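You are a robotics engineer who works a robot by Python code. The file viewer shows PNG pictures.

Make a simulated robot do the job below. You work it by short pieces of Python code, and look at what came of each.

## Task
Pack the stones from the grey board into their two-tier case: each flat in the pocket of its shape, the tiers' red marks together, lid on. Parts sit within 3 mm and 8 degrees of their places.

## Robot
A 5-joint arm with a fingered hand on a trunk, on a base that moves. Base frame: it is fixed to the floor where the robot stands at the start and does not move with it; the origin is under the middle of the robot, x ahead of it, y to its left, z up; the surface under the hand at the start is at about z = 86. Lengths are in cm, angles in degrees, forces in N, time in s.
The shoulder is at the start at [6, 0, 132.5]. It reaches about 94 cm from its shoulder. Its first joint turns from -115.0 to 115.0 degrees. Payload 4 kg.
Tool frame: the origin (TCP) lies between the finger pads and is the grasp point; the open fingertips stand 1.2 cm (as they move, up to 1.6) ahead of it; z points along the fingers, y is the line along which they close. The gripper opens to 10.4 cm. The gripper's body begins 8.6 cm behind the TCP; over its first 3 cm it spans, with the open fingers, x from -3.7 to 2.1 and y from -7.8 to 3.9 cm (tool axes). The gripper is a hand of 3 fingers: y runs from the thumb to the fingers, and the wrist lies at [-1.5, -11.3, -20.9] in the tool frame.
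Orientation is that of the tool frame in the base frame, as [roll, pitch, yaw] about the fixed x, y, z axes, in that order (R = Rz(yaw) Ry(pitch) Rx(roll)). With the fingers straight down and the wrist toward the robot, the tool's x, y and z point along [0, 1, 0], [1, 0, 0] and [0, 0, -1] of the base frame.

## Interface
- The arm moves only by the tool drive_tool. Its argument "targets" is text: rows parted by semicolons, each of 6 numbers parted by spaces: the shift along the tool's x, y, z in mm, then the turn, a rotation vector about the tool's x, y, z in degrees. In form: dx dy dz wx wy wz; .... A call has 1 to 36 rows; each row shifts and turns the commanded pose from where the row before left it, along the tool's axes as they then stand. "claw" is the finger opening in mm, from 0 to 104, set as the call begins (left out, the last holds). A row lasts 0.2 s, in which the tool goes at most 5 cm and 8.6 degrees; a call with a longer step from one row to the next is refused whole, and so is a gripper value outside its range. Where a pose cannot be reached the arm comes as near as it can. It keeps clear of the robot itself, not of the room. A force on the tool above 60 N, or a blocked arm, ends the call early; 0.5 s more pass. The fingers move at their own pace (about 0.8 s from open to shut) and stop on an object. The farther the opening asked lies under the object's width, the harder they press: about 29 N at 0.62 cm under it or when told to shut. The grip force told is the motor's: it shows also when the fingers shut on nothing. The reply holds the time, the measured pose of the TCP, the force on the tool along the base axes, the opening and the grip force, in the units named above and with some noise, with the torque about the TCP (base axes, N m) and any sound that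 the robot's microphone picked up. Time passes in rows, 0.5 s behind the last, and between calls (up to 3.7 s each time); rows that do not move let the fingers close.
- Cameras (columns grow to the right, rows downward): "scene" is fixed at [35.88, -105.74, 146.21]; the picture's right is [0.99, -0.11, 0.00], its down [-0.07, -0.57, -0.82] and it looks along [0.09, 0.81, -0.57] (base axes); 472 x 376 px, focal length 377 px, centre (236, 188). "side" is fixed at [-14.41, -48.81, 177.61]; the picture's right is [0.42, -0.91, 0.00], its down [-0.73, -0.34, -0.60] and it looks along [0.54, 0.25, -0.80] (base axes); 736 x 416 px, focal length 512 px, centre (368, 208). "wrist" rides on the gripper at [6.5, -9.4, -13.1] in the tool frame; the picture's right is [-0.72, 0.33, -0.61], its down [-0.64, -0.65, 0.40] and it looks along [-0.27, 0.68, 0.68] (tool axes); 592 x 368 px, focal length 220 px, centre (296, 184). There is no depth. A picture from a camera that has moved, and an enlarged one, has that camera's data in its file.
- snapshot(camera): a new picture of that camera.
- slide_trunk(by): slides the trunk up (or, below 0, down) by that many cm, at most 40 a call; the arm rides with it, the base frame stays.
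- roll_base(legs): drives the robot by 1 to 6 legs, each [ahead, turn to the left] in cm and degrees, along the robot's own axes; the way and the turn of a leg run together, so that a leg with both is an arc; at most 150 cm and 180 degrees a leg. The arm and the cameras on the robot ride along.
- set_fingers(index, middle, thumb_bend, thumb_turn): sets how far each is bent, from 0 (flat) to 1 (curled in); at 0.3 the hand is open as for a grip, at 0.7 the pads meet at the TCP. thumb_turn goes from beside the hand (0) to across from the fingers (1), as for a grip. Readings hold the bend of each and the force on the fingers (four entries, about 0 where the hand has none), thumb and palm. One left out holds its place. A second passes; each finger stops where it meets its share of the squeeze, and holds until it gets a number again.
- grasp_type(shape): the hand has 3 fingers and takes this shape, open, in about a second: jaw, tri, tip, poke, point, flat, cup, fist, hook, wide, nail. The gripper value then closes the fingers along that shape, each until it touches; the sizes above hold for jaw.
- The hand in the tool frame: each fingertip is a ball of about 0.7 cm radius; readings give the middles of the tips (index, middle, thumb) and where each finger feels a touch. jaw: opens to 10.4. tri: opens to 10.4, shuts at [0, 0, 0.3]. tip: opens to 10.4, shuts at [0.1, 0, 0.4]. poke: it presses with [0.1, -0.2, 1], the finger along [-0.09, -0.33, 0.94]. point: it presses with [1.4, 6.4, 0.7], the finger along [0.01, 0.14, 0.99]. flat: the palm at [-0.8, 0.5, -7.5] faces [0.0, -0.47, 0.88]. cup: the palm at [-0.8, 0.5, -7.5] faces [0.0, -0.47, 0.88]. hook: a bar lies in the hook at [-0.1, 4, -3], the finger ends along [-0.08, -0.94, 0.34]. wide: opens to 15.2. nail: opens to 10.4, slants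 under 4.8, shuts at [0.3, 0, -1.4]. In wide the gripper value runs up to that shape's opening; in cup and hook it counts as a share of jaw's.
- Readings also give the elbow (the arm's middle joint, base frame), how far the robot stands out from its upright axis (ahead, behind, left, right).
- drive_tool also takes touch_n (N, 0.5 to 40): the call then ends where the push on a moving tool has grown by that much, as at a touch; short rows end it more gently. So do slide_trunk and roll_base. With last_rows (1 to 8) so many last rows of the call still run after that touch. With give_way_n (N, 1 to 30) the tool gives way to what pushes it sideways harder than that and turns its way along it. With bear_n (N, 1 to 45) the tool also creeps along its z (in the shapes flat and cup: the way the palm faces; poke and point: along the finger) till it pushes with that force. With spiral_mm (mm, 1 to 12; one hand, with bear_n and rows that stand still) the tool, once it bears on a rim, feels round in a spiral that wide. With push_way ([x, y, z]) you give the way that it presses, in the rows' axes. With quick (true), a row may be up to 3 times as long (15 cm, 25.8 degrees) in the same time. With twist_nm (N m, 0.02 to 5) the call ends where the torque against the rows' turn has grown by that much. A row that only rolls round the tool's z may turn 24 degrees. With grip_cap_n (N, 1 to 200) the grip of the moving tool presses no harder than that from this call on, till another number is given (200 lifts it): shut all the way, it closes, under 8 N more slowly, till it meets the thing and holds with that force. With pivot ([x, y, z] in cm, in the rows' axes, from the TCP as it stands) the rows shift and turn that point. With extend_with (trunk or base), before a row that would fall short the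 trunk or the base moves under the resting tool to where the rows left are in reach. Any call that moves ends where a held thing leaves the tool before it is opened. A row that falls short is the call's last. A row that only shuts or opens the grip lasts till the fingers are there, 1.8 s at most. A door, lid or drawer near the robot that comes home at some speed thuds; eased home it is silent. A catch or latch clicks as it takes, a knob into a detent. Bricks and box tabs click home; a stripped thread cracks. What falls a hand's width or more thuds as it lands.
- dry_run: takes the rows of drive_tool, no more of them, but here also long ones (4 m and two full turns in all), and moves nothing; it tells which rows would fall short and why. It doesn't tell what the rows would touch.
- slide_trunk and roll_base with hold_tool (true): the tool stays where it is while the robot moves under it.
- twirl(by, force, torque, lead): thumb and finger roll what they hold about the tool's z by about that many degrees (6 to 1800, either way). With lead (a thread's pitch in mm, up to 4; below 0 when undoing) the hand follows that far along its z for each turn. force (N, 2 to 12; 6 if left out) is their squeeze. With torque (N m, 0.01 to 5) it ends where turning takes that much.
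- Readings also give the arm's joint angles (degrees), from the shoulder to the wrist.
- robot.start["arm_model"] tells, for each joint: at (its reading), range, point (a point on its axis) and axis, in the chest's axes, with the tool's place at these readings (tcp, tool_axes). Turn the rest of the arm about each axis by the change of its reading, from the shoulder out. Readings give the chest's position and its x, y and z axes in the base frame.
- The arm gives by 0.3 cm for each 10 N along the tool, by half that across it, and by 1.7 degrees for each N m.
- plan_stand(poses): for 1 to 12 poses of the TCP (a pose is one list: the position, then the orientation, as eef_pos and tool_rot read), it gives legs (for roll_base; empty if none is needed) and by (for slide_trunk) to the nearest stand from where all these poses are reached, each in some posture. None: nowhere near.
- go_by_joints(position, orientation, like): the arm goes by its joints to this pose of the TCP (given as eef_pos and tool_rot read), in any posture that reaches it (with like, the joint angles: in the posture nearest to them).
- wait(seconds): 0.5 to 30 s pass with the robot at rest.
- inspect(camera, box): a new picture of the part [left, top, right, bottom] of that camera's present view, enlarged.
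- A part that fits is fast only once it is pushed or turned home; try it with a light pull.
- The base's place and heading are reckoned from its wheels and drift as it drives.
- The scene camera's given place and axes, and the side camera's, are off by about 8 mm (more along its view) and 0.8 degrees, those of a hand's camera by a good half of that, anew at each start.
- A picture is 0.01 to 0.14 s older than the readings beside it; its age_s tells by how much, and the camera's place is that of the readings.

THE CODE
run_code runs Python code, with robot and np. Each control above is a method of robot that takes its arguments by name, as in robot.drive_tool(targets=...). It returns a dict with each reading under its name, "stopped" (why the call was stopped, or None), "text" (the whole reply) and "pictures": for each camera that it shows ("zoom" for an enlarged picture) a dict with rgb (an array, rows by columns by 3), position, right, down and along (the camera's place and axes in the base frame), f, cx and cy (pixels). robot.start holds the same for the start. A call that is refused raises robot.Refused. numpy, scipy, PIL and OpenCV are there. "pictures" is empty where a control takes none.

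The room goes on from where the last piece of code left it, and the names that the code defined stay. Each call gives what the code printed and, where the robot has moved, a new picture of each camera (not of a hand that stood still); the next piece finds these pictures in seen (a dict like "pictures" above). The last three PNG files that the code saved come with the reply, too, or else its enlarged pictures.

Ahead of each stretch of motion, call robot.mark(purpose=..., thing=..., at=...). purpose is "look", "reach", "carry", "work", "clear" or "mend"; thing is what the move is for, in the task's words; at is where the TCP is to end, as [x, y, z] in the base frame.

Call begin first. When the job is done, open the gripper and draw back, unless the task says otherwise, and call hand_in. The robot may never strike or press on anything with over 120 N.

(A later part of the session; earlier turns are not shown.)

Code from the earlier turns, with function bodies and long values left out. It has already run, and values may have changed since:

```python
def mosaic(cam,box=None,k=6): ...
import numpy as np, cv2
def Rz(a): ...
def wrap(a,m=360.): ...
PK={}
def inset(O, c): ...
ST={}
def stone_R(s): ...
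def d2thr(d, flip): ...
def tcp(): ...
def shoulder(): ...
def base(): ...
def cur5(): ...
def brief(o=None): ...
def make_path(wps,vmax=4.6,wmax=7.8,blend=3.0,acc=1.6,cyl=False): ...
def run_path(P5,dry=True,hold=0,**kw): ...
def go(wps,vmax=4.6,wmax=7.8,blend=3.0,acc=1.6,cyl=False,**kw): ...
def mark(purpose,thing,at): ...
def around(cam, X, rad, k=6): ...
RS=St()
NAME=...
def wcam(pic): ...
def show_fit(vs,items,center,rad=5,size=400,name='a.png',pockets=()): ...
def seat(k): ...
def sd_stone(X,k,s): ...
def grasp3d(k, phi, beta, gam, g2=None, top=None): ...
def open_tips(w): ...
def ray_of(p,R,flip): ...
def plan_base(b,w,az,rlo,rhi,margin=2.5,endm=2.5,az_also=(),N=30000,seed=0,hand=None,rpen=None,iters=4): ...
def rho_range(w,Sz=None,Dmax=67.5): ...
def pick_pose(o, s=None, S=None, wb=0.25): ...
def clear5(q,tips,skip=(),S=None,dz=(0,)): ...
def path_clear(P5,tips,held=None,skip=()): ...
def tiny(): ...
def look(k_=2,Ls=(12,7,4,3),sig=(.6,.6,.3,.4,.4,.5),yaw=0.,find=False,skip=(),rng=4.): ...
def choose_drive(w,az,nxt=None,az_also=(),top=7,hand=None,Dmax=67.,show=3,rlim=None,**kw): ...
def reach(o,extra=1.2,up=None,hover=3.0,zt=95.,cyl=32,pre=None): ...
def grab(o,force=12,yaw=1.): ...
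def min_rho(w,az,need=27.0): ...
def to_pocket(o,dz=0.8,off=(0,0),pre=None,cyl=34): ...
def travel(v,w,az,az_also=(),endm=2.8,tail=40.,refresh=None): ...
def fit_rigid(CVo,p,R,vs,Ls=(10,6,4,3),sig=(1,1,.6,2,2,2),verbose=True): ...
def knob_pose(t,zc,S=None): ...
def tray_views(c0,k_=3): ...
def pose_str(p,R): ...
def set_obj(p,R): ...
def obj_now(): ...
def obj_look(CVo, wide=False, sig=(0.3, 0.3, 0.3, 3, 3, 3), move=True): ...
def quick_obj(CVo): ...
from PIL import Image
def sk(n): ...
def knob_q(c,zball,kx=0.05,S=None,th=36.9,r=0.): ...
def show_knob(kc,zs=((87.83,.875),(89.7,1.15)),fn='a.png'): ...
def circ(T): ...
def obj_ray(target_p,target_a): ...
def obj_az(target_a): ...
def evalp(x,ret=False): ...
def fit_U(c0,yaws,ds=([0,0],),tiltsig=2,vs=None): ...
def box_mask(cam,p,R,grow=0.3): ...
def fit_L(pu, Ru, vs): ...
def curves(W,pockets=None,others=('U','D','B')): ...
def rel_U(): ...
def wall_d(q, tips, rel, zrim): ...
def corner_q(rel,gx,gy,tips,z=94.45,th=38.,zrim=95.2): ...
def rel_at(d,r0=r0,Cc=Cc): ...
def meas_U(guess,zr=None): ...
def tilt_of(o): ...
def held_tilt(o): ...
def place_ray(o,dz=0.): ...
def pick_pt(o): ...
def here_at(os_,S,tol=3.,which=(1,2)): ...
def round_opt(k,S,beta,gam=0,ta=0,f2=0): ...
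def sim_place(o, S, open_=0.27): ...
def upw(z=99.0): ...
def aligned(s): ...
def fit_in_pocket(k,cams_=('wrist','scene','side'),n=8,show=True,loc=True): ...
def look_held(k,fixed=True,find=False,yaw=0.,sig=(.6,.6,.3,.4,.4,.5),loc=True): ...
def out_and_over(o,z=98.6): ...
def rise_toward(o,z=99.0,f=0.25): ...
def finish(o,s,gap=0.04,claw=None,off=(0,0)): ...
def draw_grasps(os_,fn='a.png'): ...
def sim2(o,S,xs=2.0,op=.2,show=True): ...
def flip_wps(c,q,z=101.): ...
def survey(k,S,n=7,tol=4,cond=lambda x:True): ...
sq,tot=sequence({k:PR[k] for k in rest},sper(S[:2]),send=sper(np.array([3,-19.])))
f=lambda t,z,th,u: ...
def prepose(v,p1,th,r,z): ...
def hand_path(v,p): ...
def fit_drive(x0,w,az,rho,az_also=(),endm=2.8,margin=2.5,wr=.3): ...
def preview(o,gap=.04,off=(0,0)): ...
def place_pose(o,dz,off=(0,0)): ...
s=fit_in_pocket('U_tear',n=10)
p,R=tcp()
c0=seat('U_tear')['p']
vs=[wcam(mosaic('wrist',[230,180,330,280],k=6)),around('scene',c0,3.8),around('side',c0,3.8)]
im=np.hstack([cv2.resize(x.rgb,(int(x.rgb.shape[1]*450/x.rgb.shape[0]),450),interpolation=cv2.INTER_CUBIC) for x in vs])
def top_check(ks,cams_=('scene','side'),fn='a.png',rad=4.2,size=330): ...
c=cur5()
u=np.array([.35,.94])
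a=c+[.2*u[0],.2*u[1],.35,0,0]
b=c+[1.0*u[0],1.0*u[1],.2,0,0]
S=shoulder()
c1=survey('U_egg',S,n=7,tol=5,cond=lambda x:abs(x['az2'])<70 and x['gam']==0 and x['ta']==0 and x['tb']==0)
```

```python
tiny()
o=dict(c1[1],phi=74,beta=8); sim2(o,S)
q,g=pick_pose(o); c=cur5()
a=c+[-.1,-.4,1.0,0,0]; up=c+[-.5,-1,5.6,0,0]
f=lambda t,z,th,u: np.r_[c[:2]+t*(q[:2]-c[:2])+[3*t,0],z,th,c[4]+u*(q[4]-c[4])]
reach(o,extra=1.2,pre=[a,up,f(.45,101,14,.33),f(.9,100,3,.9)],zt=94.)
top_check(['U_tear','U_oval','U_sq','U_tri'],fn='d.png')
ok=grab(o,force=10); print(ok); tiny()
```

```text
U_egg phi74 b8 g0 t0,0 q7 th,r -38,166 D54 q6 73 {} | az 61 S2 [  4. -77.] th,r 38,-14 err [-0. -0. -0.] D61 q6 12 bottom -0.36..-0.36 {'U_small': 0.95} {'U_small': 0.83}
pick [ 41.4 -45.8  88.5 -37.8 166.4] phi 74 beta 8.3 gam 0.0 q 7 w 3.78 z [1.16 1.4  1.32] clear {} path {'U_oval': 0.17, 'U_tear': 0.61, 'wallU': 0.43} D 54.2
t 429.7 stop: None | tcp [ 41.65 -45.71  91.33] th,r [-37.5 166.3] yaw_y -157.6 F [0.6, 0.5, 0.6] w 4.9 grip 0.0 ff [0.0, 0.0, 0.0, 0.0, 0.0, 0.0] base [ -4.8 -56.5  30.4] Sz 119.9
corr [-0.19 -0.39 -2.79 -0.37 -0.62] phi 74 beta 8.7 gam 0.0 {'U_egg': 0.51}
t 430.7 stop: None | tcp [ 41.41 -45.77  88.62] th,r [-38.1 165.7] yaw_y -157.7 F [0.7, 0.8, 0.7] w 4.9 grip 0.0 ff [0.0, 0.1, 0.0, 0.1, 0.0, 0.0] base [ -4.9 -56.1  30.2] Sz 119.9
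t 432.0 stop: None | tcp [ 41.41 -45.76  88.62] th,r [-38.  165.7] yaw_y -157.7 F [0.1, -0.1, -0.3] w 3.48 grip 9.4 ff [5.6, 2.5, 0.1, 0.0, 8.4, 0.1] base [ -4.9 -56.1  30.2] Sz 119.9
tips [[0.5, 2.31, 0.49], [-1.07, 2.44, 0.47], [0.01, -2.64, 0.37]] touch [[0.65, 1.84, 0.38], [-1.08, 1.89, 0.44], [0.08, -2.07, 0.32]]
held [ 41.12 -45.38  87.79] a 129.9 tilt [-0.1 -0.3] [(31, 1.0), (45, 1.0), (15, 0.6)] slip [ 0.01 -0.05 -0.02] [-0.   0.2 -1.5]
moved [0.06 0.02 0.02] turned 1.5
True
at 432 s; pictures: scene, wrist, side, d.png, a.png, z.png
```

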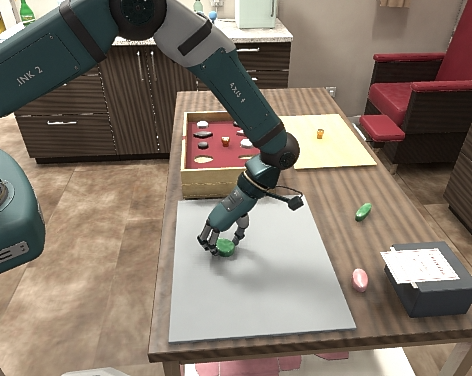

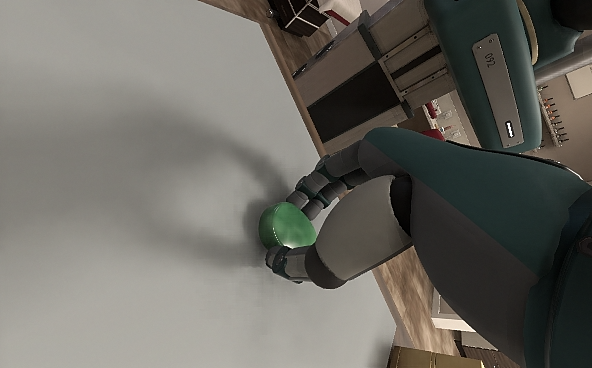

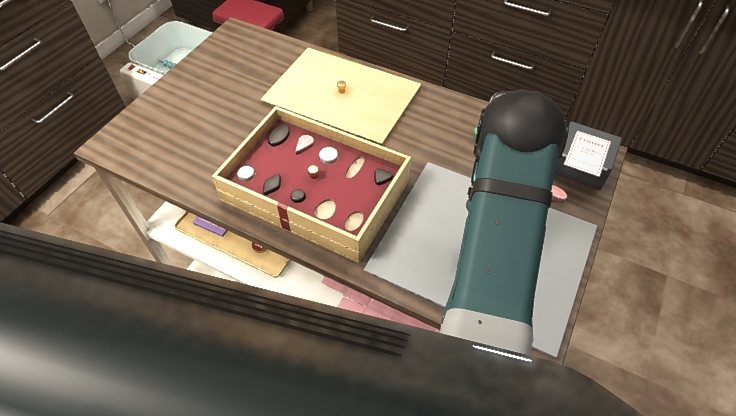

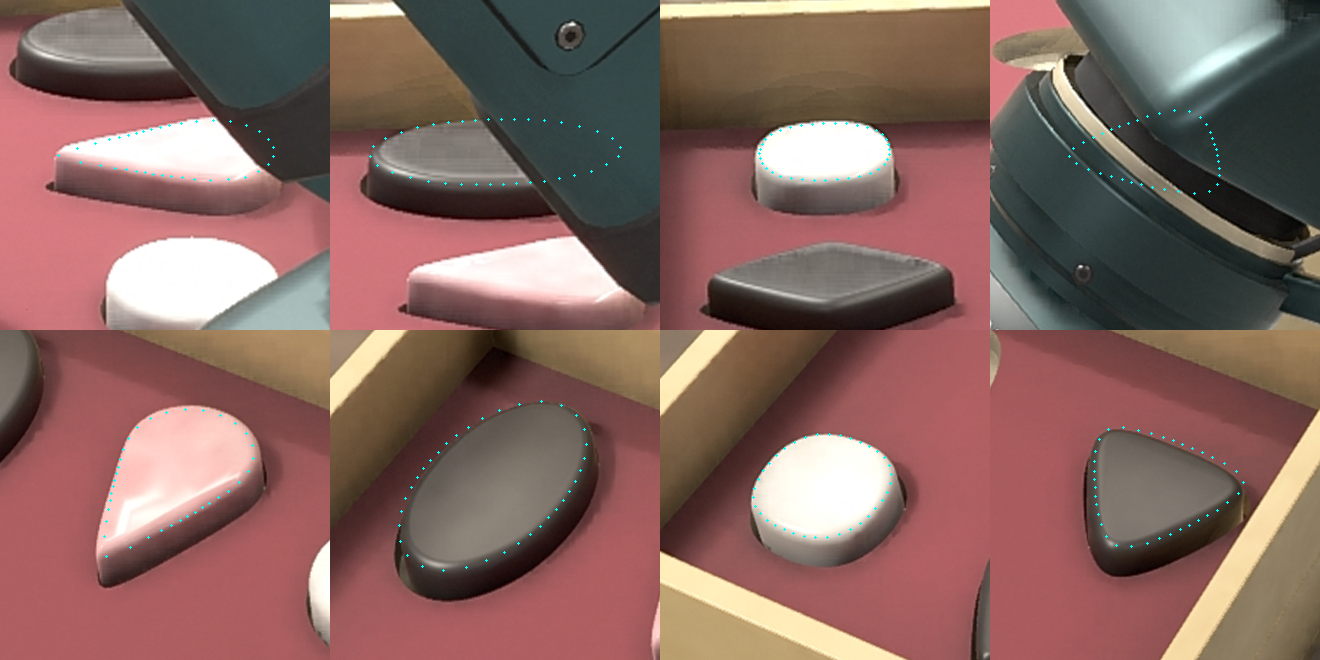

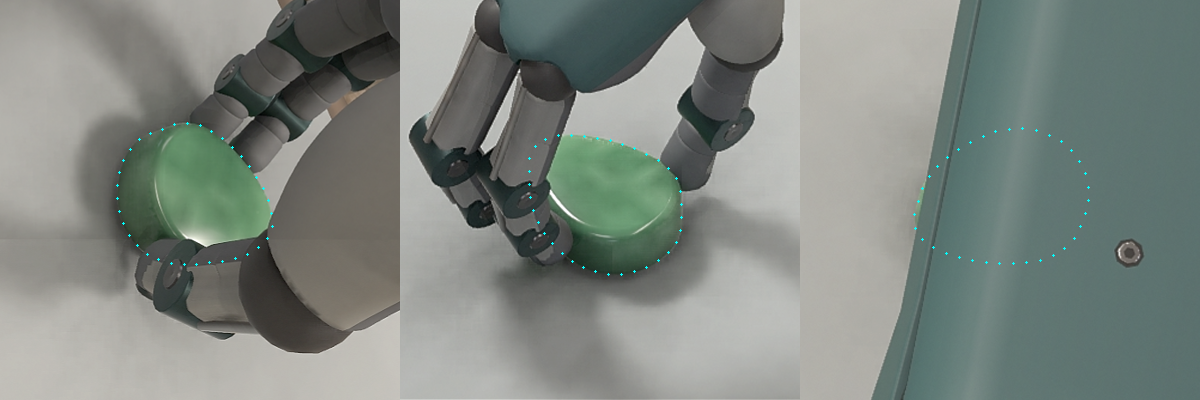

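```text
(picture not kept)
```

```python
tiny()
k=o['k']; w,az,yaw,pp,RR=place_ray(o); print(az,min_rho(w,az))
ne=[x for x in sq if x['k']=='U_ell'][0]
v=choose_drive(w,az,nxt=(ne['w1'],ne['az1']),show=5)
th_,r_=d2thr(RR.T@[0,0,-1.],0); print(th_,r_); pq=prepose(v,pp,th_,r_,99.5); print(pq)
print(hand_path(v,np.array([60.,-50])),hand_path(v,np.array([50.,-64])))
```

```text
58.54558405471991 58.0
124 242 [[-8.0, 67.0], [-22.0, 13.0], [-3.0, -24.0]] [ -2. -87.  87.] rho 66.7 of 66.7
92 247 [[-20.0, -44.0], [25.0, -30.0]] [ -2. -71. -44.] rho 59.4 of 66.7
96 248 [[-27.0, -32.0], [29.0, -28.0]] [ -3. -70. -30.] rho 57.7 of 66.7
106 253 [[-20.0, 1.0], [2.0, -44.0], [19.0, -2.0]] [ -2. -71. -15.] rho 56.6 of 66.7
112 262 [[-16.0, 84.0], [-19.0, 36.0]] [  3. -84. 150.] rho 66.5 of 66.7
38.20145678622875 -14.512798481596466
hand path [[79.0, -50.0], [59.0, -8.0], [18.0, 17.0], [11.0, 8.0], [5.0, -1.0], [22.0, -6.0], [38.0, -14.0]]
[ 78.54 -50.1   99.5   38.2  -14.51]
[[60.0, -50.0], [43.0, -18.0], [11.0, -1.0], [6.0, -9.0], [2.0, -19.0], [16.0, -23.0], [28.0, -29.0]] [[50.0, -64.0], [43.0, -35.0], [20.0, -15.0], [17.0, -23.0], [14.0, -31.0], [25.0, -37.0], [34.0, -45.0]]
at 432 s; pictures: z.png
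```

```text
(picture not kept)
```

```python
tiny()
vs_=[fit_drive(x0,w,az,62.,wr=.6,endm=2.8,margin=2.5) for x0 in ([[-8,67],[-22,22]],[[-12,75],[-19,36]],[[-5,65],[-20,10],[0,-30]],[[-20,-44],[25,-30]])]
for v_ in vs_:
    e=v_['end']; c=plan_base(e,ne['w1'],ne['az1'],30,60,N=12000,iters=3)
    print(round(np.abs(v_['legs'][:,0]).sum()+.55*np.abs(v_['legs'][:,1]).sum()),[(round(x['cost']),x['legs'].round(0).tolist(),x['end'].round(0)) for x in c[:1]])
```

```text
legs [[-6.1, 63.1], [-26.1, 38.9]] end [  2.3 -84.8 132.2] miss 0.2 rho 65.9 minclear 2.4
legs [[-13.7, 78.3], [-20.0, 39.9]] end [  2.9 -83.3 148.4] miss 0.7 rho 66.1 minclear 2.6
legs [[-6.6, 67.2], [-22.1, 7.5], [1.3, -49.8]] end [ -3.2 -82.2  55. ] miss 0.0 rho 62.3 minclear 2.4
legs [[-18.7, -75.7], [26.4, -0.0]] end [ -3.6 -72.5 -45.5] miss 0.0 rho 61.7 minclear 4.0
88 [(195, [[0.0, 142.0], [17.0, 50.0], [35.0, 36.0]], array([  43., -110.,    0.]))]
99 [(149, [[15.0, -3.0], [-4.0, -22.0], [-73.0, 41.0]], array([  52., -119.,  166.]))]
98 [(134, [[-10.0, -78.0], [61.0, -10.0]], array([  41., -113.,  -33.]))]
87 [(139, [[-11.0, -35.0], [78.0, 57.0]], array([  38., -122.,  -24.]))]
at 432 s; pictures: z.png
```

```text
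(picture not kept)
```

```python
tiny()
mark('carry',NAME[k],pp)
c=cur5(); e=np.r_[54,-36,99.5,th_,r_]
f=lambda t,z,th,u: np.r_[c[:2]+t*(e[:2]-c[:2]),z,th,c[4]+u*(e[4]-c[4])]
P5=make_path([c+[0,0,3.,0,0],f(.15,96.5,3,.1),f(.65,99.5,14,.67),e],vmax=4.,blend=2.); print(len(P5),path_clear(P5,RS.tips,RS.held)); run_path(P5); brief()
s,vs=look_held(k,yaw=1.); show_fit(vs,[(k,s)],s['p'],rad=5)
w,az,yaw,pp,RR=place_ray(o); print(az)
v=fit_drive([[-6.6,67],[-22,7.5],[1.3,-50]],w,az,62.,wr=.6,endm=2.8,margin=2.5); print(hand_path(v,cur5()))
assert v['minclear']>2.2 and v['rho']<65
travel(v,w,az); print(shoulder(),RS.fixed); preview(o); tiny()
```

```text
31 {}
t 438.7 stop: None | tcp [ 54.01 -36.16  99.38] th,r [ 38.5 -14.7] yaw_y 28.6 F [0.4, -0.4, -1.1] w 3.41 grip 10.4 ff [6.0, 2.3, 0.1, 0.1, 8.4, 0.0] base [ -4.9 -56.1  30.2] Sz 119.9
[77, 76, 76, 75, 74, 74, 74, 70]
held [ 54.26 -36.53  98.48] a -47.1 tilt [0.4 0.8] [(21, 0.29), (45, 1.0), (24, 1.0)] slip [ 0.06 -0.19  0.01] [1.3 0.8 3.3]
61.22097291092771
legs [[-7.3, 68.0], [-25.2, 13.1], [3.3, -61.4]] end [ -0.7 -83.7  50.1] miss 0.0 rho 62.2 minclear 2.4
[[54.0, -36.0], [30.0, -9.0], [-4.0, -0.0], [-9.0, -13.0], [-12.0, -26.0], [21.0, -27.0], [48.0, -45.0]]
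odo [ -0.2 -83.6  51.4] planned [ -0.7 -83.7  50.1] t 446.1 stop None
coarse [-1.    0.75] 0.75 score 235 med 103 n 398
base [ -1.1 -83.6  51. ] clear 6.0 
[  2.69 -78.98 119.91] True
final [ 38.5 -13.8  92.8  39.1 -16. ] err [-0.1 -0.3 -0. ] tilt [-0.1 -0.3] bottom -0.39..-0.36 {'U_small': 0.92} walls [15.62  2.14 18.08  5.26] tips [ 2.31  2.27 -2.52]
at 446 s; pictures: scene, wrist, side, a.png, z.png
```

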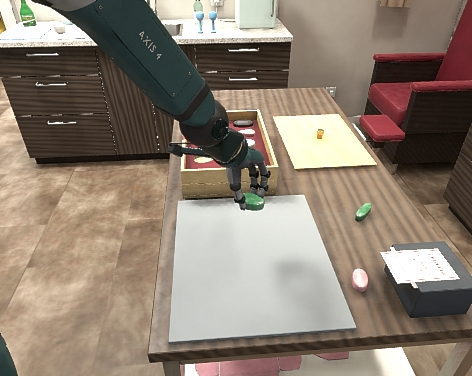

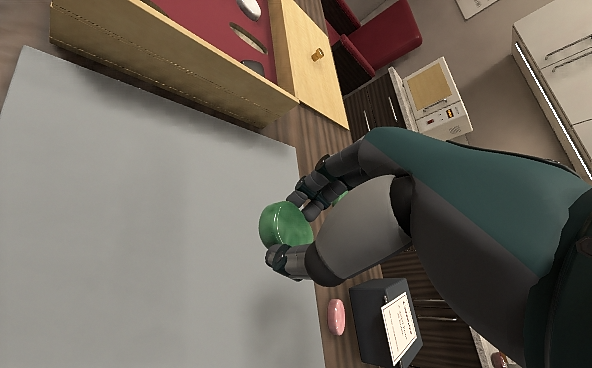

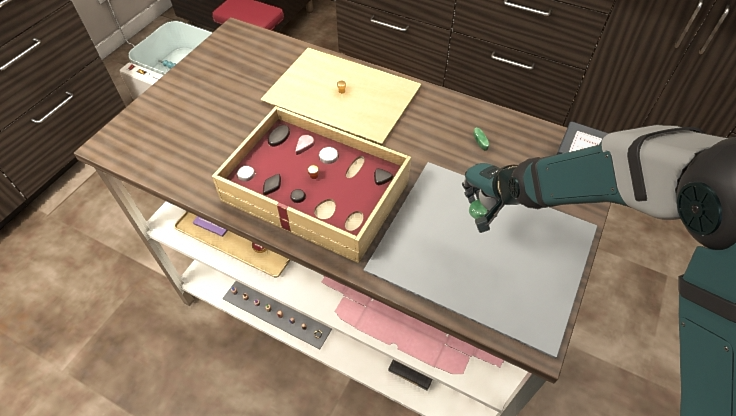

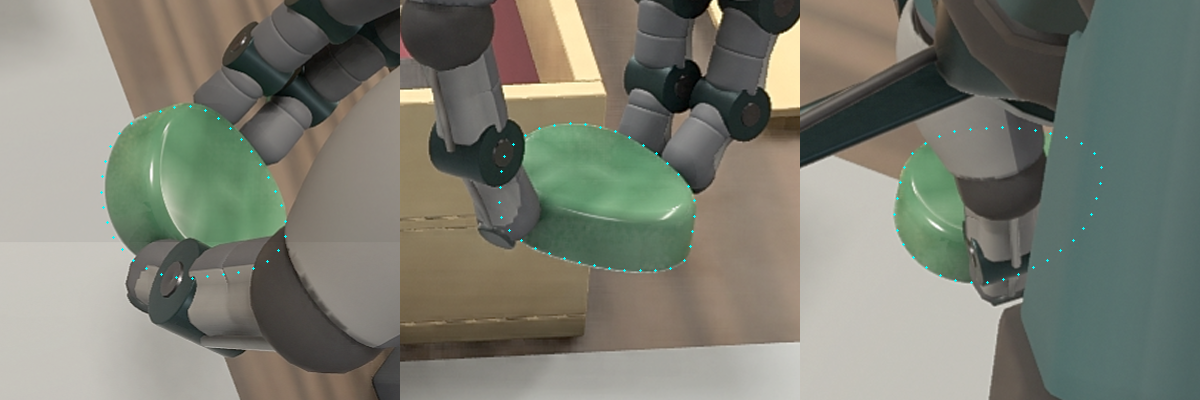

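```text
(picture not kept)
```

```python
tiny()
s=to_pocket(o,dz=0.9); preview(o)
if finish(o,s,claw=42):
    top_check([o['k']],cams_=('wrist','scene','side'),fn='d.png')
tiny()
```

```text
held [ 47.18 -44.29  98.58] a -31.0 tilt [-0.1  1.1] [(28, 0.93)] slip [-0.02  0.15 -0.  ] [0.8 0.  4.5]
hover [ 38.3 -14.   94.   38.9 -21.3] err [-1.8 -3.1 -0.1] path {} in {'U_small': 1.06} depth 0.36 D 62.5
t 448.9 stop: None | tcp [ 38.28 -13.97  93.92] th,r [ 38.8 -21.2] yaw_y 78.0 F [-0.1, 0.6, -1.1] w 3.33 grip 9.5 ff [7.0, 1.2, 0.0, 0.0, 8.1, 0.1] base [ -1.1 -83.6  51. ] Sz 119.9
[89, 88, 87, 86, 85, 82, 79, 78]
held [ 38.73 -13.99  93.1 ] a -4.6 tilt [-0.3  4.2] [(29, 1.0), (39, 0.95), (27, 0.85)] slip [0.1  0.02 0.05] [0.5 7.2 2.1]
to pocket [ 0.11 -0.02] yaw 2.3
final [ 38.4 -14.1  92.8  41.2 -24.2] err [0.7 1.3 0. ] tilt [0.7 1.3] bottom -0.42..-0.30 {'U_small': 1.16} walls [16.18  1.99 18.14  4.84] tips [ 2.31  2.27 -2.52]
insert [ 0.08 -0.06 -1.18  2.36 -2.96] err [0.7 1.3 0. ] depth 0.42 {'U_small': 1.16}
t 450.4 stop: None | tcp [ 38.4  -14.17  92.86] th,r [ 41.1 -24.1] yaw_y 80.3 F [-2.6, -0.5, 1.0] w 3.3 grip 9.7 ff [6.2, 2.9, 0.0, 0.1, 9.0, 0.0] base [ -1.1 -83.7  51. ] Sz 119.9
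reached dz 0.05 dF [-2.5 -1.1  2.1]
t 452.1 stop: None | tcp [ 38.38 -13.92  92.88] th,r [ 41. -24.] yaw_y 80.2 F [-1.3, -0.3, 0.0] w 4.09 grip 0.0 ff [0.2, 0.1, 0.0, 0.0, 0.1, 0.1] base [ -1.  -83.7  51. ] Sz 119.9
[[0.74, 2.79, 0.41], [-1.15, 2.74, 0.31], [0.06, -2.9, 0.35]]
at 452 s; pictures: scene, wrist, side, a.png, d.png, z.png
```

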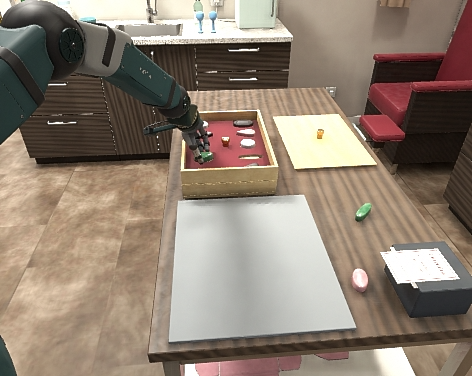

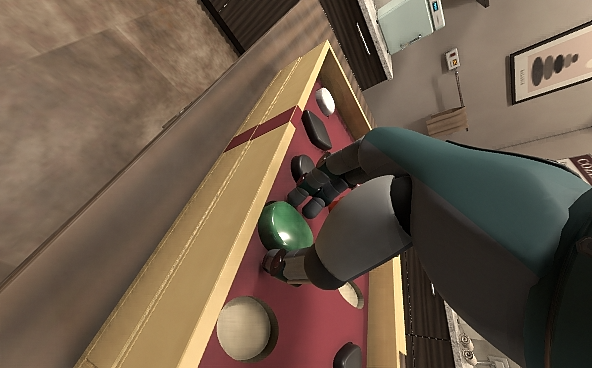

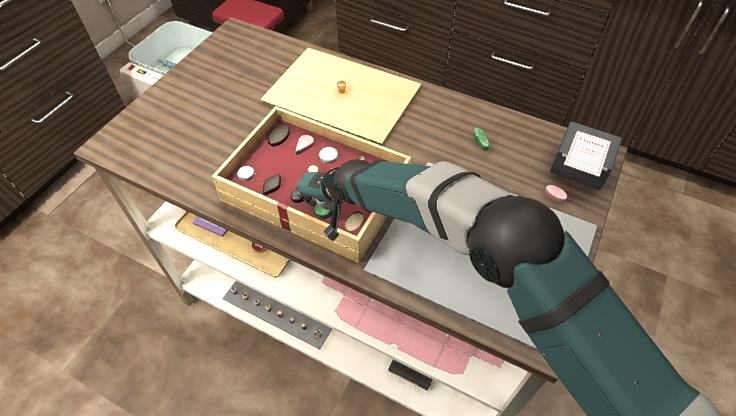

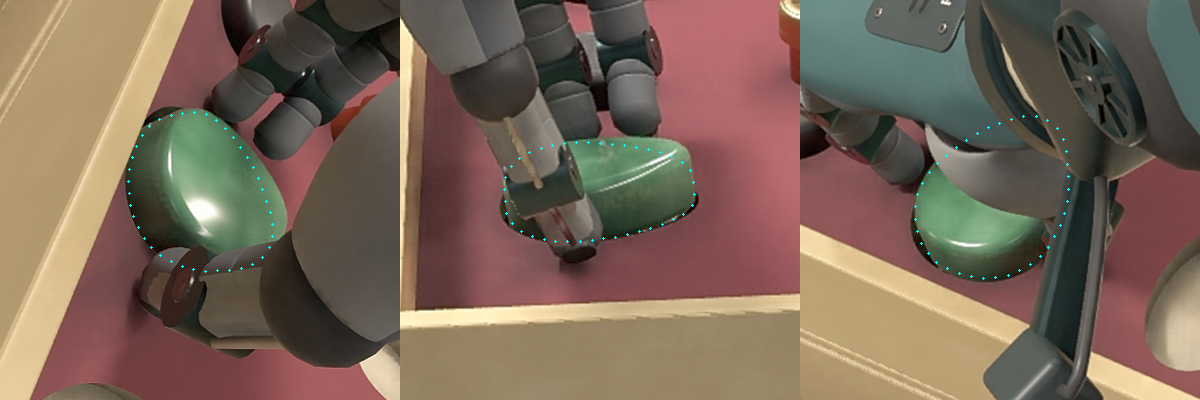

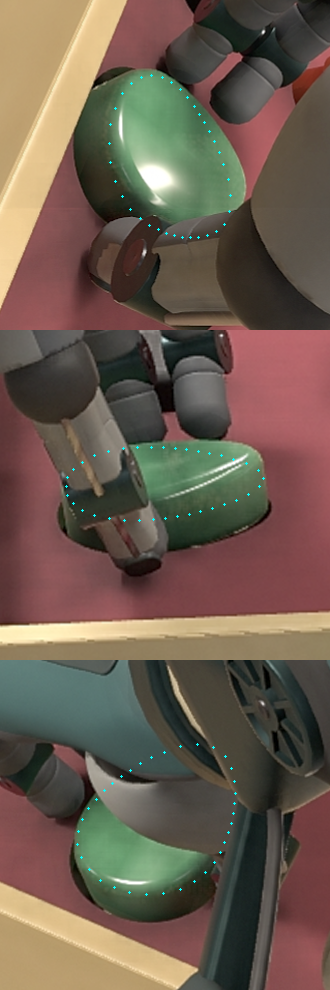

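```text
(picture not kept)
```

```python
tiny()
def nudge(k,ang,high=0.55,tip=2,push=0.45,elev=40,via=None):
    # one fingertip eases the stone's high top edge (at bearing ang from its centre) inward and down
    s=seat(k); s['a']=ST[k]['a']; O=inset(PK[k]['O'],s['c'])@Rz(s['a'])[:2,:2].T; i=np.abs(wrap(np.degrees(np.arctan2(O[:,1],O[:,0]))-ang)).argmin()
    t=O[(i+2)%len(O)]-O[i-2]; n=np.array([t[1],-t[0]]); n/=np.linalg.norm(n); n*=np.sign(n@O[i])
    e=np.radians(elev); C=np.r_[s['p'][:2]+O[i]+n*(-.3+np.cos(e)),s['p'][2]+s['h']/2+high-.3+np.sin(e)]
    c=cur5(); p,R=tcp(); T=p+R@RS.tips[tip]; d=lambda X: c+np.r_[X-T,0,0]
    A=C+np.r_[n*.4,.1]; B=C+np.r_[-n*push,-.25]; up=T+[0,0,max(0,A[2]-T[2])*.8]+np.r_[(A-T)[:2]*.15,0]
    wps=[d(up),d(A),d(B)]; print('n',n.round(2),np.round(wps,2),[clear5(x,RS.tips,skip=[k]) for x in wps])
    mark('mend',NAME[k],wps[-1][:3]); r=go(wps,vmax=0.5,acc=0.3,blend=.25,touch_n=4); brief(); return r
look()
nudge('U_egg',-48)
top_check(['U_egg'],cams_=('wrist','scene','side'),fn='d.png'); tiny()
```

```text
n [ 0.44 -0.9 ] [[ 38.81 -13.94  93.66  41.05 -23.95]
 [ 41.   -13.37  93.86  41.05 -23.95]
 [ 40.63 -12.61  93.51  41.05 -23.95]] [{}, {}, {'U_small': 0.76}]
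t 454.6 stop: None | tcp [ 40.69 -12.65  93.44] th,r [ 41.4 -24.2] yaw_y 79.5 F [0.3, 0.1, 0.7] w 4.2 grip 0.0 ff [0.1, 0.0, 0.1, 0.1, 0.6, 0.0] base [ -1.  -83.8  51. ] Sz 119.9
at 455 s; pictures: scene, wrist, side, d.png, z.png
```

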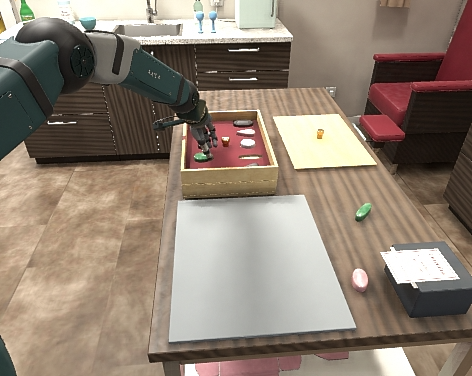

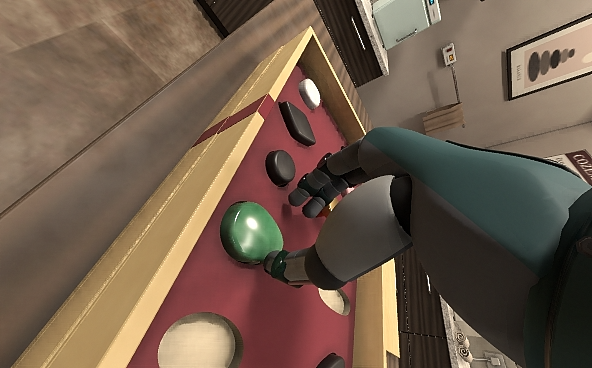

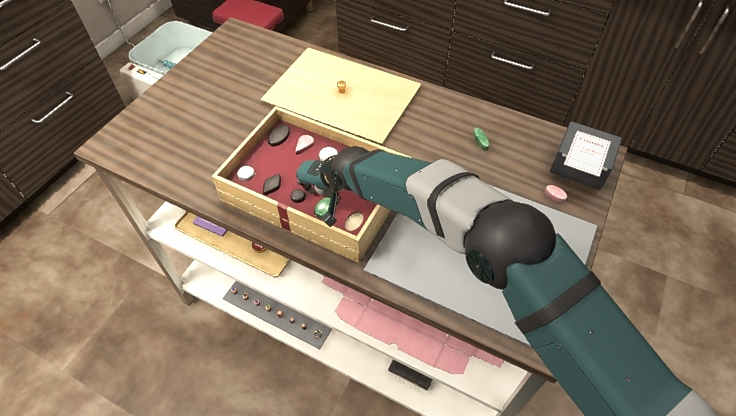

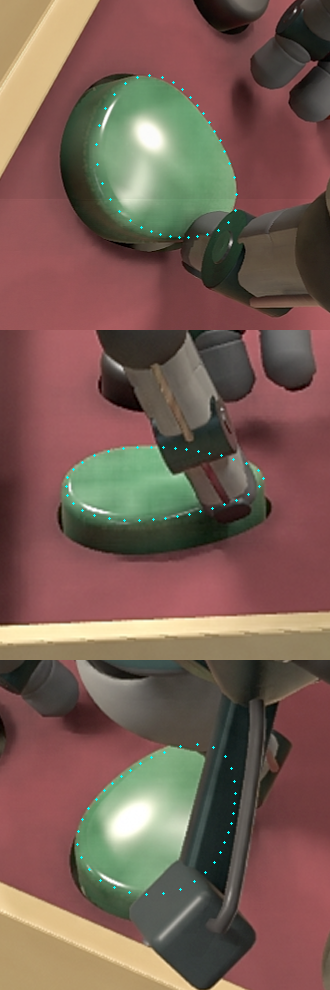

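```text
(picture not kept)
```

```python
tiny()
def mk_opt(k,phi,beta,gam=0,ta=0,tb=0,az2=0,f1=0,f2=0):
    g=grasp3d(k,phi,beta,gam); s=ST[k]; Rs=stone_R(s); w1,az1=ray_of(s['p']+Rs@g['pg'],Rs@g['Rg'],f1)
    return dict(g,ta=ta,tb=tb,f1=f1,f2=f2,w1=w1,az1=az1,az2=az2)
def stand_of(x,extra=2.):
    rho=max(min_rho(x['w1'],x['az1'])+extra,rho_range(x['w1'])[0]); return np.r_[x['w1'][:2]-rho*np.array([np.cos(np.radians(x['az1'])),np.sin(np.radians(x['az1']))]),120.]
for phi,b_,tb,ta in ((80,13,-3,0),(80,12,-5,0),(82,12,-6,0),(78,11,-4,0),(90,12,-11,0),(90,12,-11,-4)):
    x=mk_opt('U_long',phi,b_,tb=tb,ta=ta,az2=55); S1=stand_of(x); print('az1 %.0f'%x['az1'],S1.round(0),x['z'].round(2),end=' '); sim2(x,S1)
for phi,b_,tb in ((286,-13,4),(283,-12,7)):
    x=mk_opt('U_long',phi,b_,tb=tb,az2=-55); S1=stand_of(x,0); print('az1 %.0f'%x['az1'],S1.round(0),x['z'].round(2),end=' '); sim2(x,S1)
draw_grasps([mk_opt('U_long',80,12),mk_opt('U_long',78,11),mk_opt('U_long',286,-13),ne])
```

```text
az1 106 [ 93. -96. 120.] [1.02 1.4  1.23] U_long phi80 b13 g0 t0,-3 q10 th,r 39,-21 D51 q6 -10 {} | az 58 S2 [  8. -83.] th,r 42,-25 err [ 1.5 -4.2 -0.1] D68 q6 25 bottom -0.43..0.04 {'U_round': 1.06} {'U_round': 0.94}
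az1 107 [ 94. -96. 120.] [1.05 1.4  1.25] U_long phi80 b12 g0 t0,-5 q10 th,r 39,-19 D51 q6 -9 {} | az 56 S2 [  7. -82.] th,r 41,-27 err [-0.1 -5.4 -0.1] D68 q6 26 bottom -0.52..0.08 {'U_round': 0.99} {'U_round': 0.86}
az1 109 [ 96. -95. 120.] [1.05 1.4  1.25] U_long phi82 b12 g0 t0,-6 q8 th,r 39,-19 D51 q6 -9 {} | az 57 S2 [  7. -83.] th,r 43,-28 err [ 1.  -7.2 -0.2] D68 q6 24 bottom -0.61..0.19 {'U_round': 1.06} {'U_round': 0.94}
az1 106 [ 94. -96. 120.] [1.08 1.4  1.27] U_long phi78 b11 g0 t0,-4 q12 th,r 38,-18 D51 q6 -9 {} | az 57 S2 [  7. -82.] th,r 42,-24 err [ 1.1 -5.2 -0.1] D68 q6 25 bottom -0.52..0.05 {'U_round': 1.05} {'U_round': 0.93}
az1 117 [ 127. -137.  120.] [1.05 1.4  1.25] U_long phi90 b12 g0 t0,-11 q2 th,r 39,-19 D102 q6 39 {} | az 60 S2 [ 10. -85.] th,r 45,-35 err [  1.8 -12.1  -0.3] D68 q6 21 bottom -0.74..0.61 {} {'U_round': 1.14}
az1 117 [ 127. -137.  120.] [1.05 1.4  1.25] U_long phi90 b12 g0 t-4,-11 q2 th,r 39,-19 D102 q6 39 {} | az 62 S2 [ 13. -87.] th,r 46,-33 err [ -0.6 -10.9  -0.4] D68 q6 20 bottom -0.74..0.49 {} {}
az1 -15 [  3. -20. 120.] [1.35 0.97 1.29] U_long phi286 b-13 g0 t0,4 q16 th,r 39,21 D64 q6 11 {} | az -55 S2 [ 6. 46.] th,r 39,27 err [ 2.1 -2.9  0.1] D64 q6 16 bottom -0.25..0.08 {'U_tri': 0.95} {'U_tri': 0.84}
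az1 -19 [  3. -14. 120.] [1.35 1.   1.3 ] U_long phi283 b-12 g0 t0,7 q13 th,r 39,19 D65 q6 14 {} | az -56 S2 [ 6. 48.] th,r 38,29 err [ 3.6 -4.9  0.2] D65 q6 20 bottom -0.32..0.24 {'U_tri': 0.96} {'U_tri': 0.85}
at 455 s; pictures: z.png, a.png
```

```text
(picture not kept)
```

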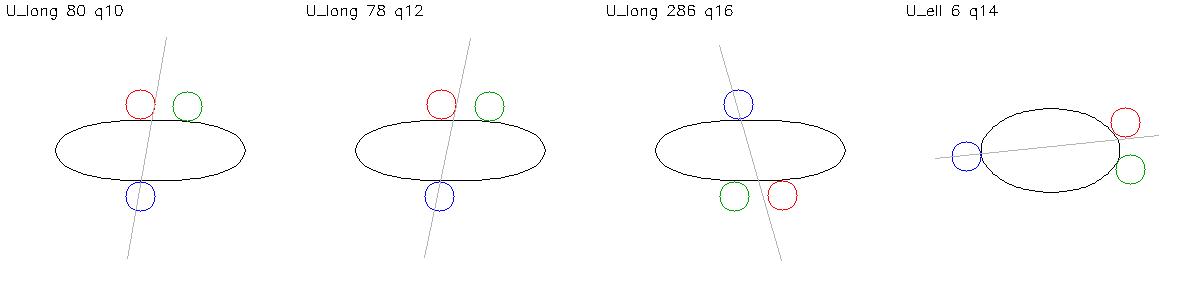

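```python
tiny()
for phi,b_,tb,ta in ((6,6,0,0),(4,6,0,0),(3,7,0,0),(3,7,0,-3),(0,6,0,0),(8,8,0,0),(4,6,0,-4)):
    x=mk_opt('U_ell',phi,b_,tb=tb,ta=ta,az2=-5); S1=stand_of(x); print('az1 %.0f'%x['az1'],S1.round(0),x['z'].round(2),end=' '); q2,S2=sim2(x,S1)
o=mk_opt('U_ell',5,6,az2=-5,ta=-2)
v=choose_drive(o['w1'],o['az1'],nxt=(ne['w2'],-5.),show=4)
```

```text
az1 70 [ 54. -95. 120.] [1.21 1.38 1.35] U_ell phi6 b6 g0 t0,0 q15 th,r 37,-10 D31 q6 -36 {} | az -4 S2 [ -2. -19.] th,r 37,-10 err [-0.  0. -0.] D30 q6 -28 bottom -0.39..-0.39 {'wallU': 0.26} {'wallU': 0.15}
az1 68 [ 52. -95. 120.] [1.21 1.38 1.35] U_ell phi4 b6 g0 t0,0 q15 th,r 37,-10 D31 q6 -36 {} | az -6 S2 [ -2. -17.] th,r 37,-10 err [-0.  0. -0.] D30 q6 -28 bottom -0.39..-0.39 {'wallU': 0.26} {'wallU': 0.14}
az1 65 [ 51. -95. 120.] [1.19 1.4  1.35] U_ell phi3 b7 g0 t0,0 q15 th,r 38,-12 D32 q6 -35 {} | az -9 S2 [ -2. -15.] th,r 38,-12 err [-0.  0. -0.] D30 q6 -28 bottom -0.39..-0.39 {'wallU': 0.26} {'wallU': 0.14}
az1 65 [ 51. -95. 120.] [1.19 1.4  1.35] U_ell phi3 b7 g0 t-3,0 q15 th,r 38,-12 D32 q6 -35 {} | az -8 S2 [ -3. -16.] th,r 41,-11 err [-0.  0. -0.] D30 q6 -32 bottom -0.35..-0.10 {'wallU': 0.07} {'wallU': -0.05}
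az1 64 [ 49. -95. 120.] [1.21 1.38 1.35] U_ell phi0 b6 g0 t0,0 q15 th,r 37,-10 D32 q6 -34 {} | az -10 S2 [ -1. -14.] th,r 37,-10 err [-0.  0. -0.] D30 q6 -28 bottom -0.39..-0.39 {'wallU': 0.29} {'wallU': 0.17}
az1 69 [ 53. -95. 120.] [1.16 1.4  1.33] U_ell phi8 b8 g0 t0,0 q15 th,r 38,-13 D31 q6 -36 {} | az -5 S2 [ -2. -18.] th,r 38,-13 err [-0.  0. -0.] D30 q6 -28 bottom -0.37..-0.37 {'wallU': 0.27} {'wallU': 0.15}
az1 68 [ 52. -95. 120.] [1.21 1.38 1.35] U_ell phi4 b6 g0 t-4,0 q15 th,r 37,-10 D31 q6 -36 {} | az -6 S2 [ -3. -17.] th,r 41,-9 err [-0.  0. -0.] D30 q6 -33 bottom -0.34..-0.01 {'wallU': 0.01} {'wallU': -0.11}
138 294 [[-5.0, 79.0], [-61.0, 33.0]] [  49. -122.  162.] rho 56.3 of 66.1
138 295 [[-7.0, 78.0], [-61.0, 36.0]] [  49. -122.  165.] rho 56.5 of 66.1
128 298 [[-11.0, -73.0], [57.0, -11.0]] [  40. -112.  -32.] rho 50.8 of 66.1
129 299 [[-11.0, -75.0], [57.0, -6.0]] [  40. -112.  -30.] rho 49.9 of 66.1
at 455 s; pictures: z.png
```

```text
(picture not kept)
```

```python
tiny()
o=mk_opt('U_ell',4,6,az2=-6,ta=2); k=o['k']
v=choose_drive(o['w1'],o['az1'],nxt=(ne['w2'],-6.),show=2)
th_,r_=d2thr(o['Rg'].T@[0,0,-1.],0); pq=prepose(v,pick_pt(o),th_,r_,99.0); c=cur5(); print(pq)
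assert v['end'][2]>120
a=c+[.2,-.3,1.2,0,0]; up=c+[.6,-1,5.6,0,0]
P5=make_path([a,up,pq],vmax=4.8,blend=2.,cyl=40); print(len(P5),path_clear(P5,open_tips(5.7)))
mark('reach',NAME[k],pick_pt(o))
r=run_path(P5,claw=57); RS.claw=57; brief(); top_check(['U_egg'],fn='d.png')
travel(v,o['w1'],o['az1']); print(shoulder(),RS.fixed); tiny()
```

```text
136 292 [[-5.0, 77.0], [-60.0, 34.0]] [  48. -122.  162.] rho 56.7 of 66.1
136 293 [[-7.0, 76.0], [-60.0, 38.0]] [  48. -122.  165.] rho 57.0 of 66.1
hand path [[53.0, -125.0], [66.0, -85.0], [51.0, -45.0], [58.0, -52.0], [67.0, -57.0]]
[  53.05 -124.95   99.     37.42   -9.91]
28 {'U_small': 0.78, 'U_egg': 0.61}
t 460.6 stop: None | tcp [  53.15 -124.94   99.1 ] th,r [37.1 -9.8] yaw_y -35.2 F [-0.2, -0.8, -0.2] w 5.7 grip 0.0 ff [0.0, 0.1, 0.0, 0.0, 0.0, 0.0] base [ -1.  -83.8  51. ] Sz 119.9
odo [  48.1 -122.9  163. ] planned [  47.7 -122.5  161.8] t 467.4 stop None
coarse [ 1.   -2.25] -1.5 score 151 med 61 n 280
base [  46.9 -124.1  160.2] clear 0.9 
[  41.24 -122.1   120.02] True
at 467 s; pictures: scene, wrist, side, d.png, z.png
```

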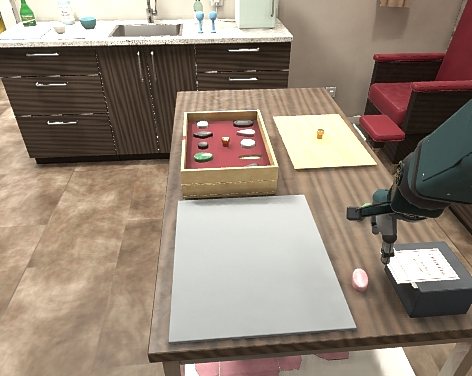

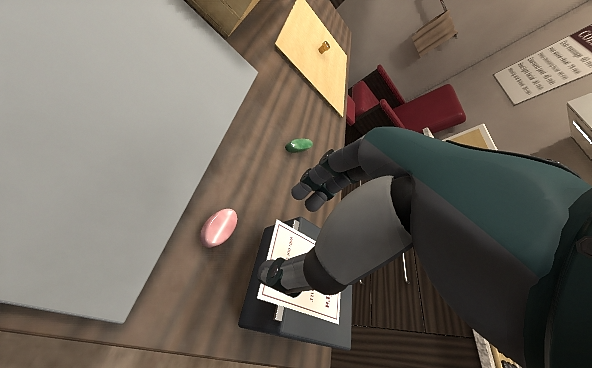

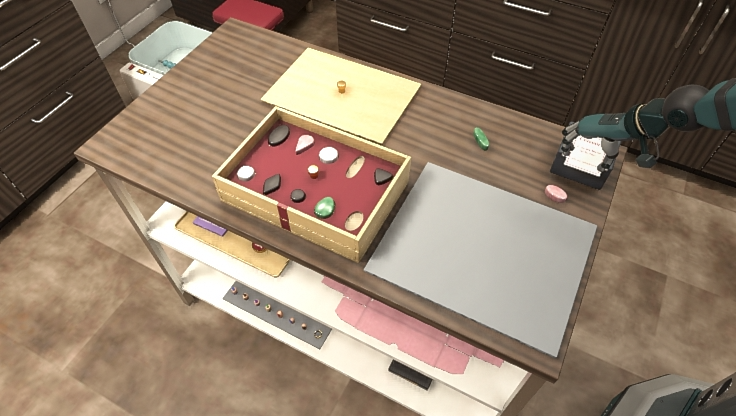

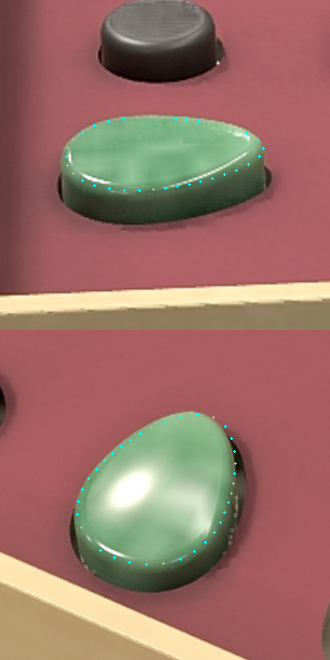

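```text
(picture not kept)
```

```python
tiny()
sim2(o,shoulder())
q,g=pick_pose(o); top=q.copy(); top[2]=97.
reach(o,extra=1.1,pre=[top],zt=94.)
ok=grab(o,force=9); print(ok); tiny()
```

```text
U_ell phi4 b6 g0 t2,0 q15 th,r 37,-10 D59 q6 5 {} | az -7 S2 [ -1. -17.] th,r 35,-10 err [ 0. -0.  0.] D30 q6 -25 bottom -0.40..-0.24 {'wallU': 0.41} {'wallU': 0.27}
pick [ 66.9 -57.3  87.8  37.4 -10. ] phi 4 beta 6.1 gam 0.0 q 15 w 4.59 z [1.21 1.39 1.35] clear {} path {} D 59.4
t 469.4 stop: None | tcp [ 66.9  -57.13  90.84] th,r [37.3 -9.8] yaw_y 75.6 F [-0.8, 0.3, 0.7] w 5.7 grip 0.2 ff [0.0, 0.0, 0.1, 0.1, 0.0, 0.1] base [  46.9 -124.1  160.2] Sz 120.0
corr [-0.1  -0.02 -3.07  0.1  -0.07] phi 4 beta 6.0 gam 0.0 {'U_ell': 0.32}
t 470.5 stop: None | tcp [ 66.85 -57.35  87.73] th,r [37.3 -9.8] yaw_y 75.5 F [-0.5, 0.5, -0.7] w 5.7 grip 0.1 ff [0.1, 0.1, 0.0, 0.0, 0.1, 0.0] base [  46.9 -124.3  160.1] Sz 120.0
t 472.0 stop: None | tcp [ 66.84 -57.33  87.71] th,r [37.3 -9.8] yaw_y 75.5 F [0.1, 0.0, 0.1] w 4.24 grip 9.3 ff [5.5, 2.8, 0.1, 0.1, 8.7, 0.1] base [  46.9 -124.3  160.1] Sz 119.9
tips [[0.6, 2.8, 0.37], [-1.2, 2.84, 0.42], [0.04, -3.01, 0.3]] touch [[0.35, 2.4, 0.39], [-0.77, 2.37, 0.29], [0.01, -2.4, 0.36]]
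held [ 67.09 -57.26  86.99] a 72.1 tilt [0.1 0.5] [(28, 0.93), (24, 0.96), (56, 1.0)] slip [0.02 0.01 0.04] [ 0.   0.5 -0.4]
moved [ 0.01 -0.01  0.02] turned 0.4
True
at 472 s; pictures: scene, wrist, side, a.png, z.png
```

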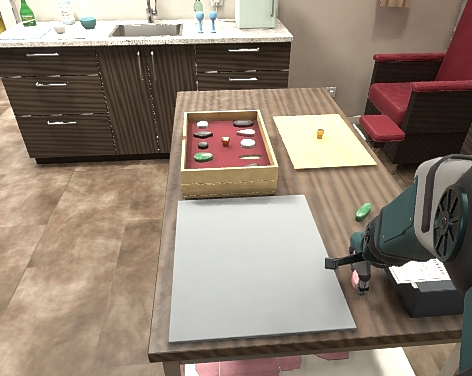

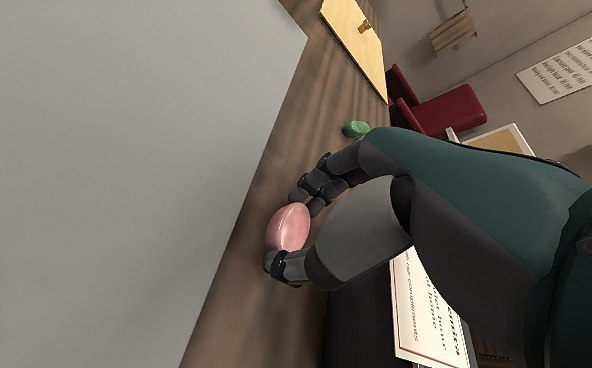

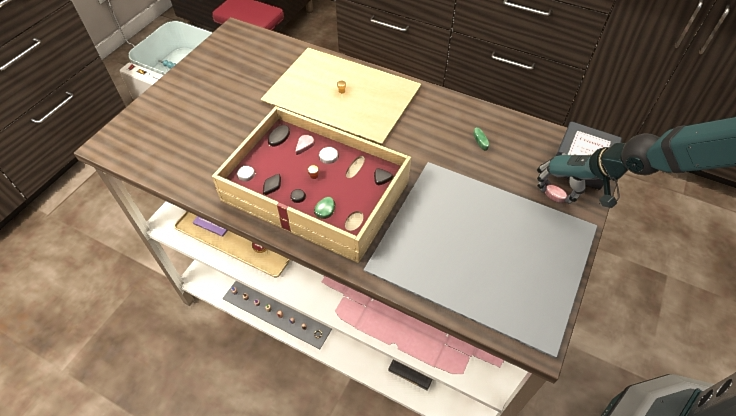

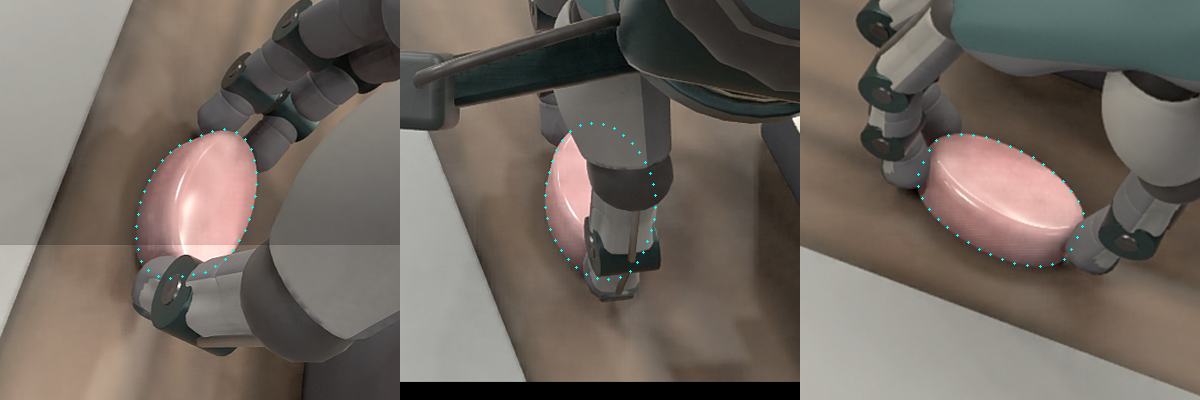

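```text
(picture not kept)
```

```python
tiny()
w,az,yaw,pp,RR=place_ray(o); mark('carry',NAME[k],pp)
c=cur5(); P5=make_path([c+[0,0,2.5,0,0],c+[-2.5,1,9.5,0,0],np.r_[60,-56,99.3,c[3:]]],vmax=3.2,acc=1.1,blend=1.5); print(path_clear(P5,RS.tips,RS.held)); run_path(P5); brief()
s,vs=look_held(k,yaw=1.); show_fit(vs,[(k,s)],s['p'],rad=5)
w,az,yaw,pp,RR=place_ray(o); print(az,min_rho(w,az),rho_range(w))
nl=mk_opt('U_long',284,-13,tb=6,az2=-56)
v=choose_drive(w,az,nxt=(nl['w1'],nl['az1']),rlim=(31.5,42),margin=0.5,show=4); print(hand_path(v,cur5())); tiny()
```

```text
{}
t 474.1 stop: None | tcp [ 59.87 -56.25  99.25] th,r [37.6 -9.6] yaw_y 81.3 F [-0.1, -0.6, -0.6] w 4.23 grip 8.9 ff [6.1, 3.8, 0.1, 0.1, 8.9, 0.0] base [  47.  -124.3  160.1] Sz 120.0
held [ 60.14 -56.11  98.51] a 78.2 tilt [ 0.8 -1.2] [(27, 0.93), (23, 1.0), (56, 0.98)] slip [ 0.02 -0.17 -0.05] [-0.7 -1.8 -0.2]
-5.920736556401948 25.5 (np.float64(29.0), np.float64(67.23704099959302))
154 185 [[125.0, -85.0]] [ -6. -23.  75.] rho 33.0 of 42.0
174 197 [[112.0, -73.0], [15.0, -27.0]] [ -6. -22.  60.] rho 31.5 of 42.0
168 202 [[87.0, -58.0], [39.0, -27.0]] [ -7. -23.  75.] rho 33.5 of 42.0
184 204 [[114.0, -71.0], [16.0, -44.0]] [ -7. -22.  45.] rho 31.5 of 42.0
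[[60.0, -56.0], [56.0, -42.0], [63.0, -30.0]]
at 474 s; pictures: scene, wrist, side, a.png, z.png
```

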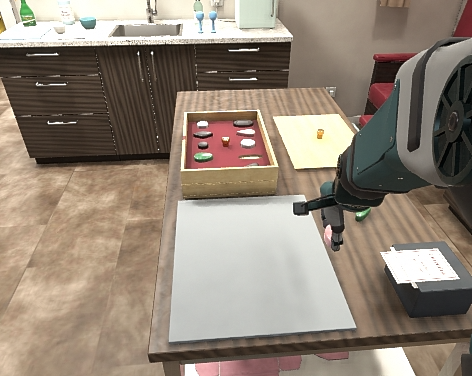

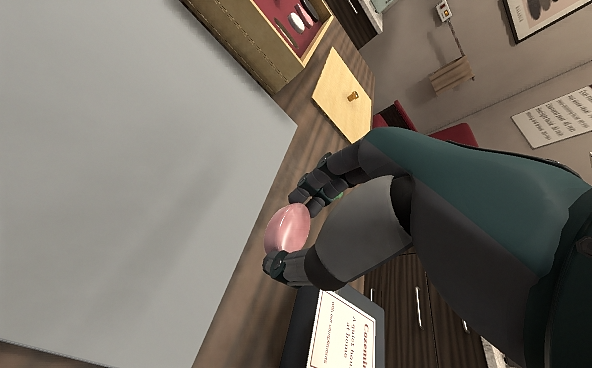

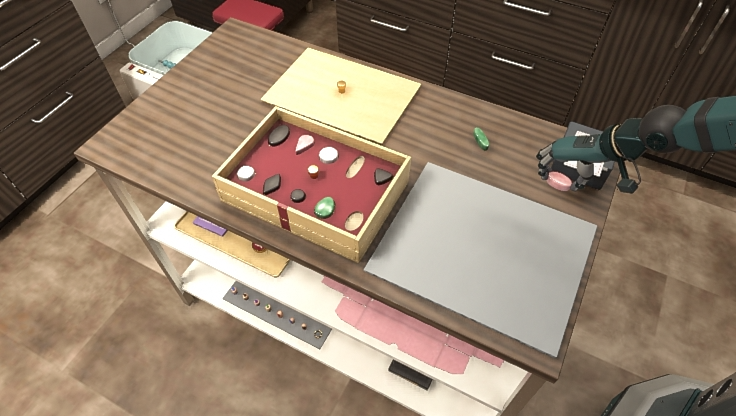

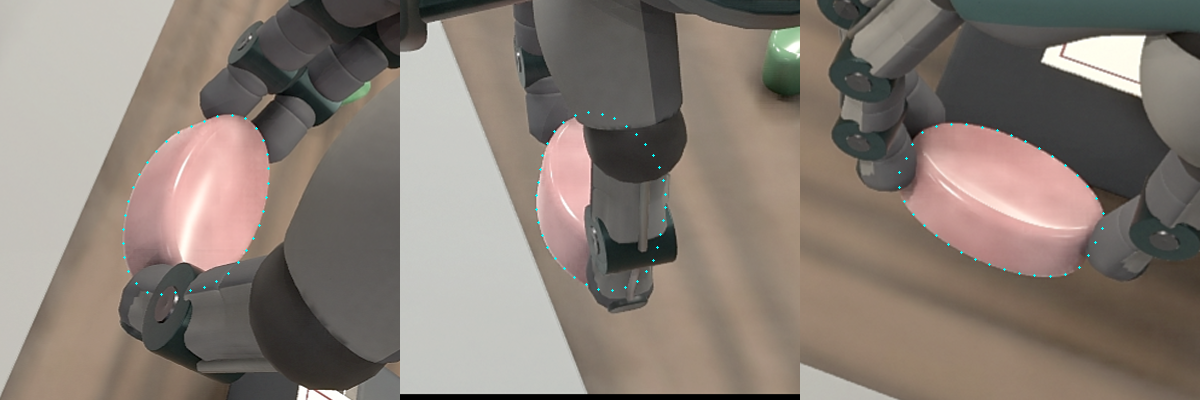

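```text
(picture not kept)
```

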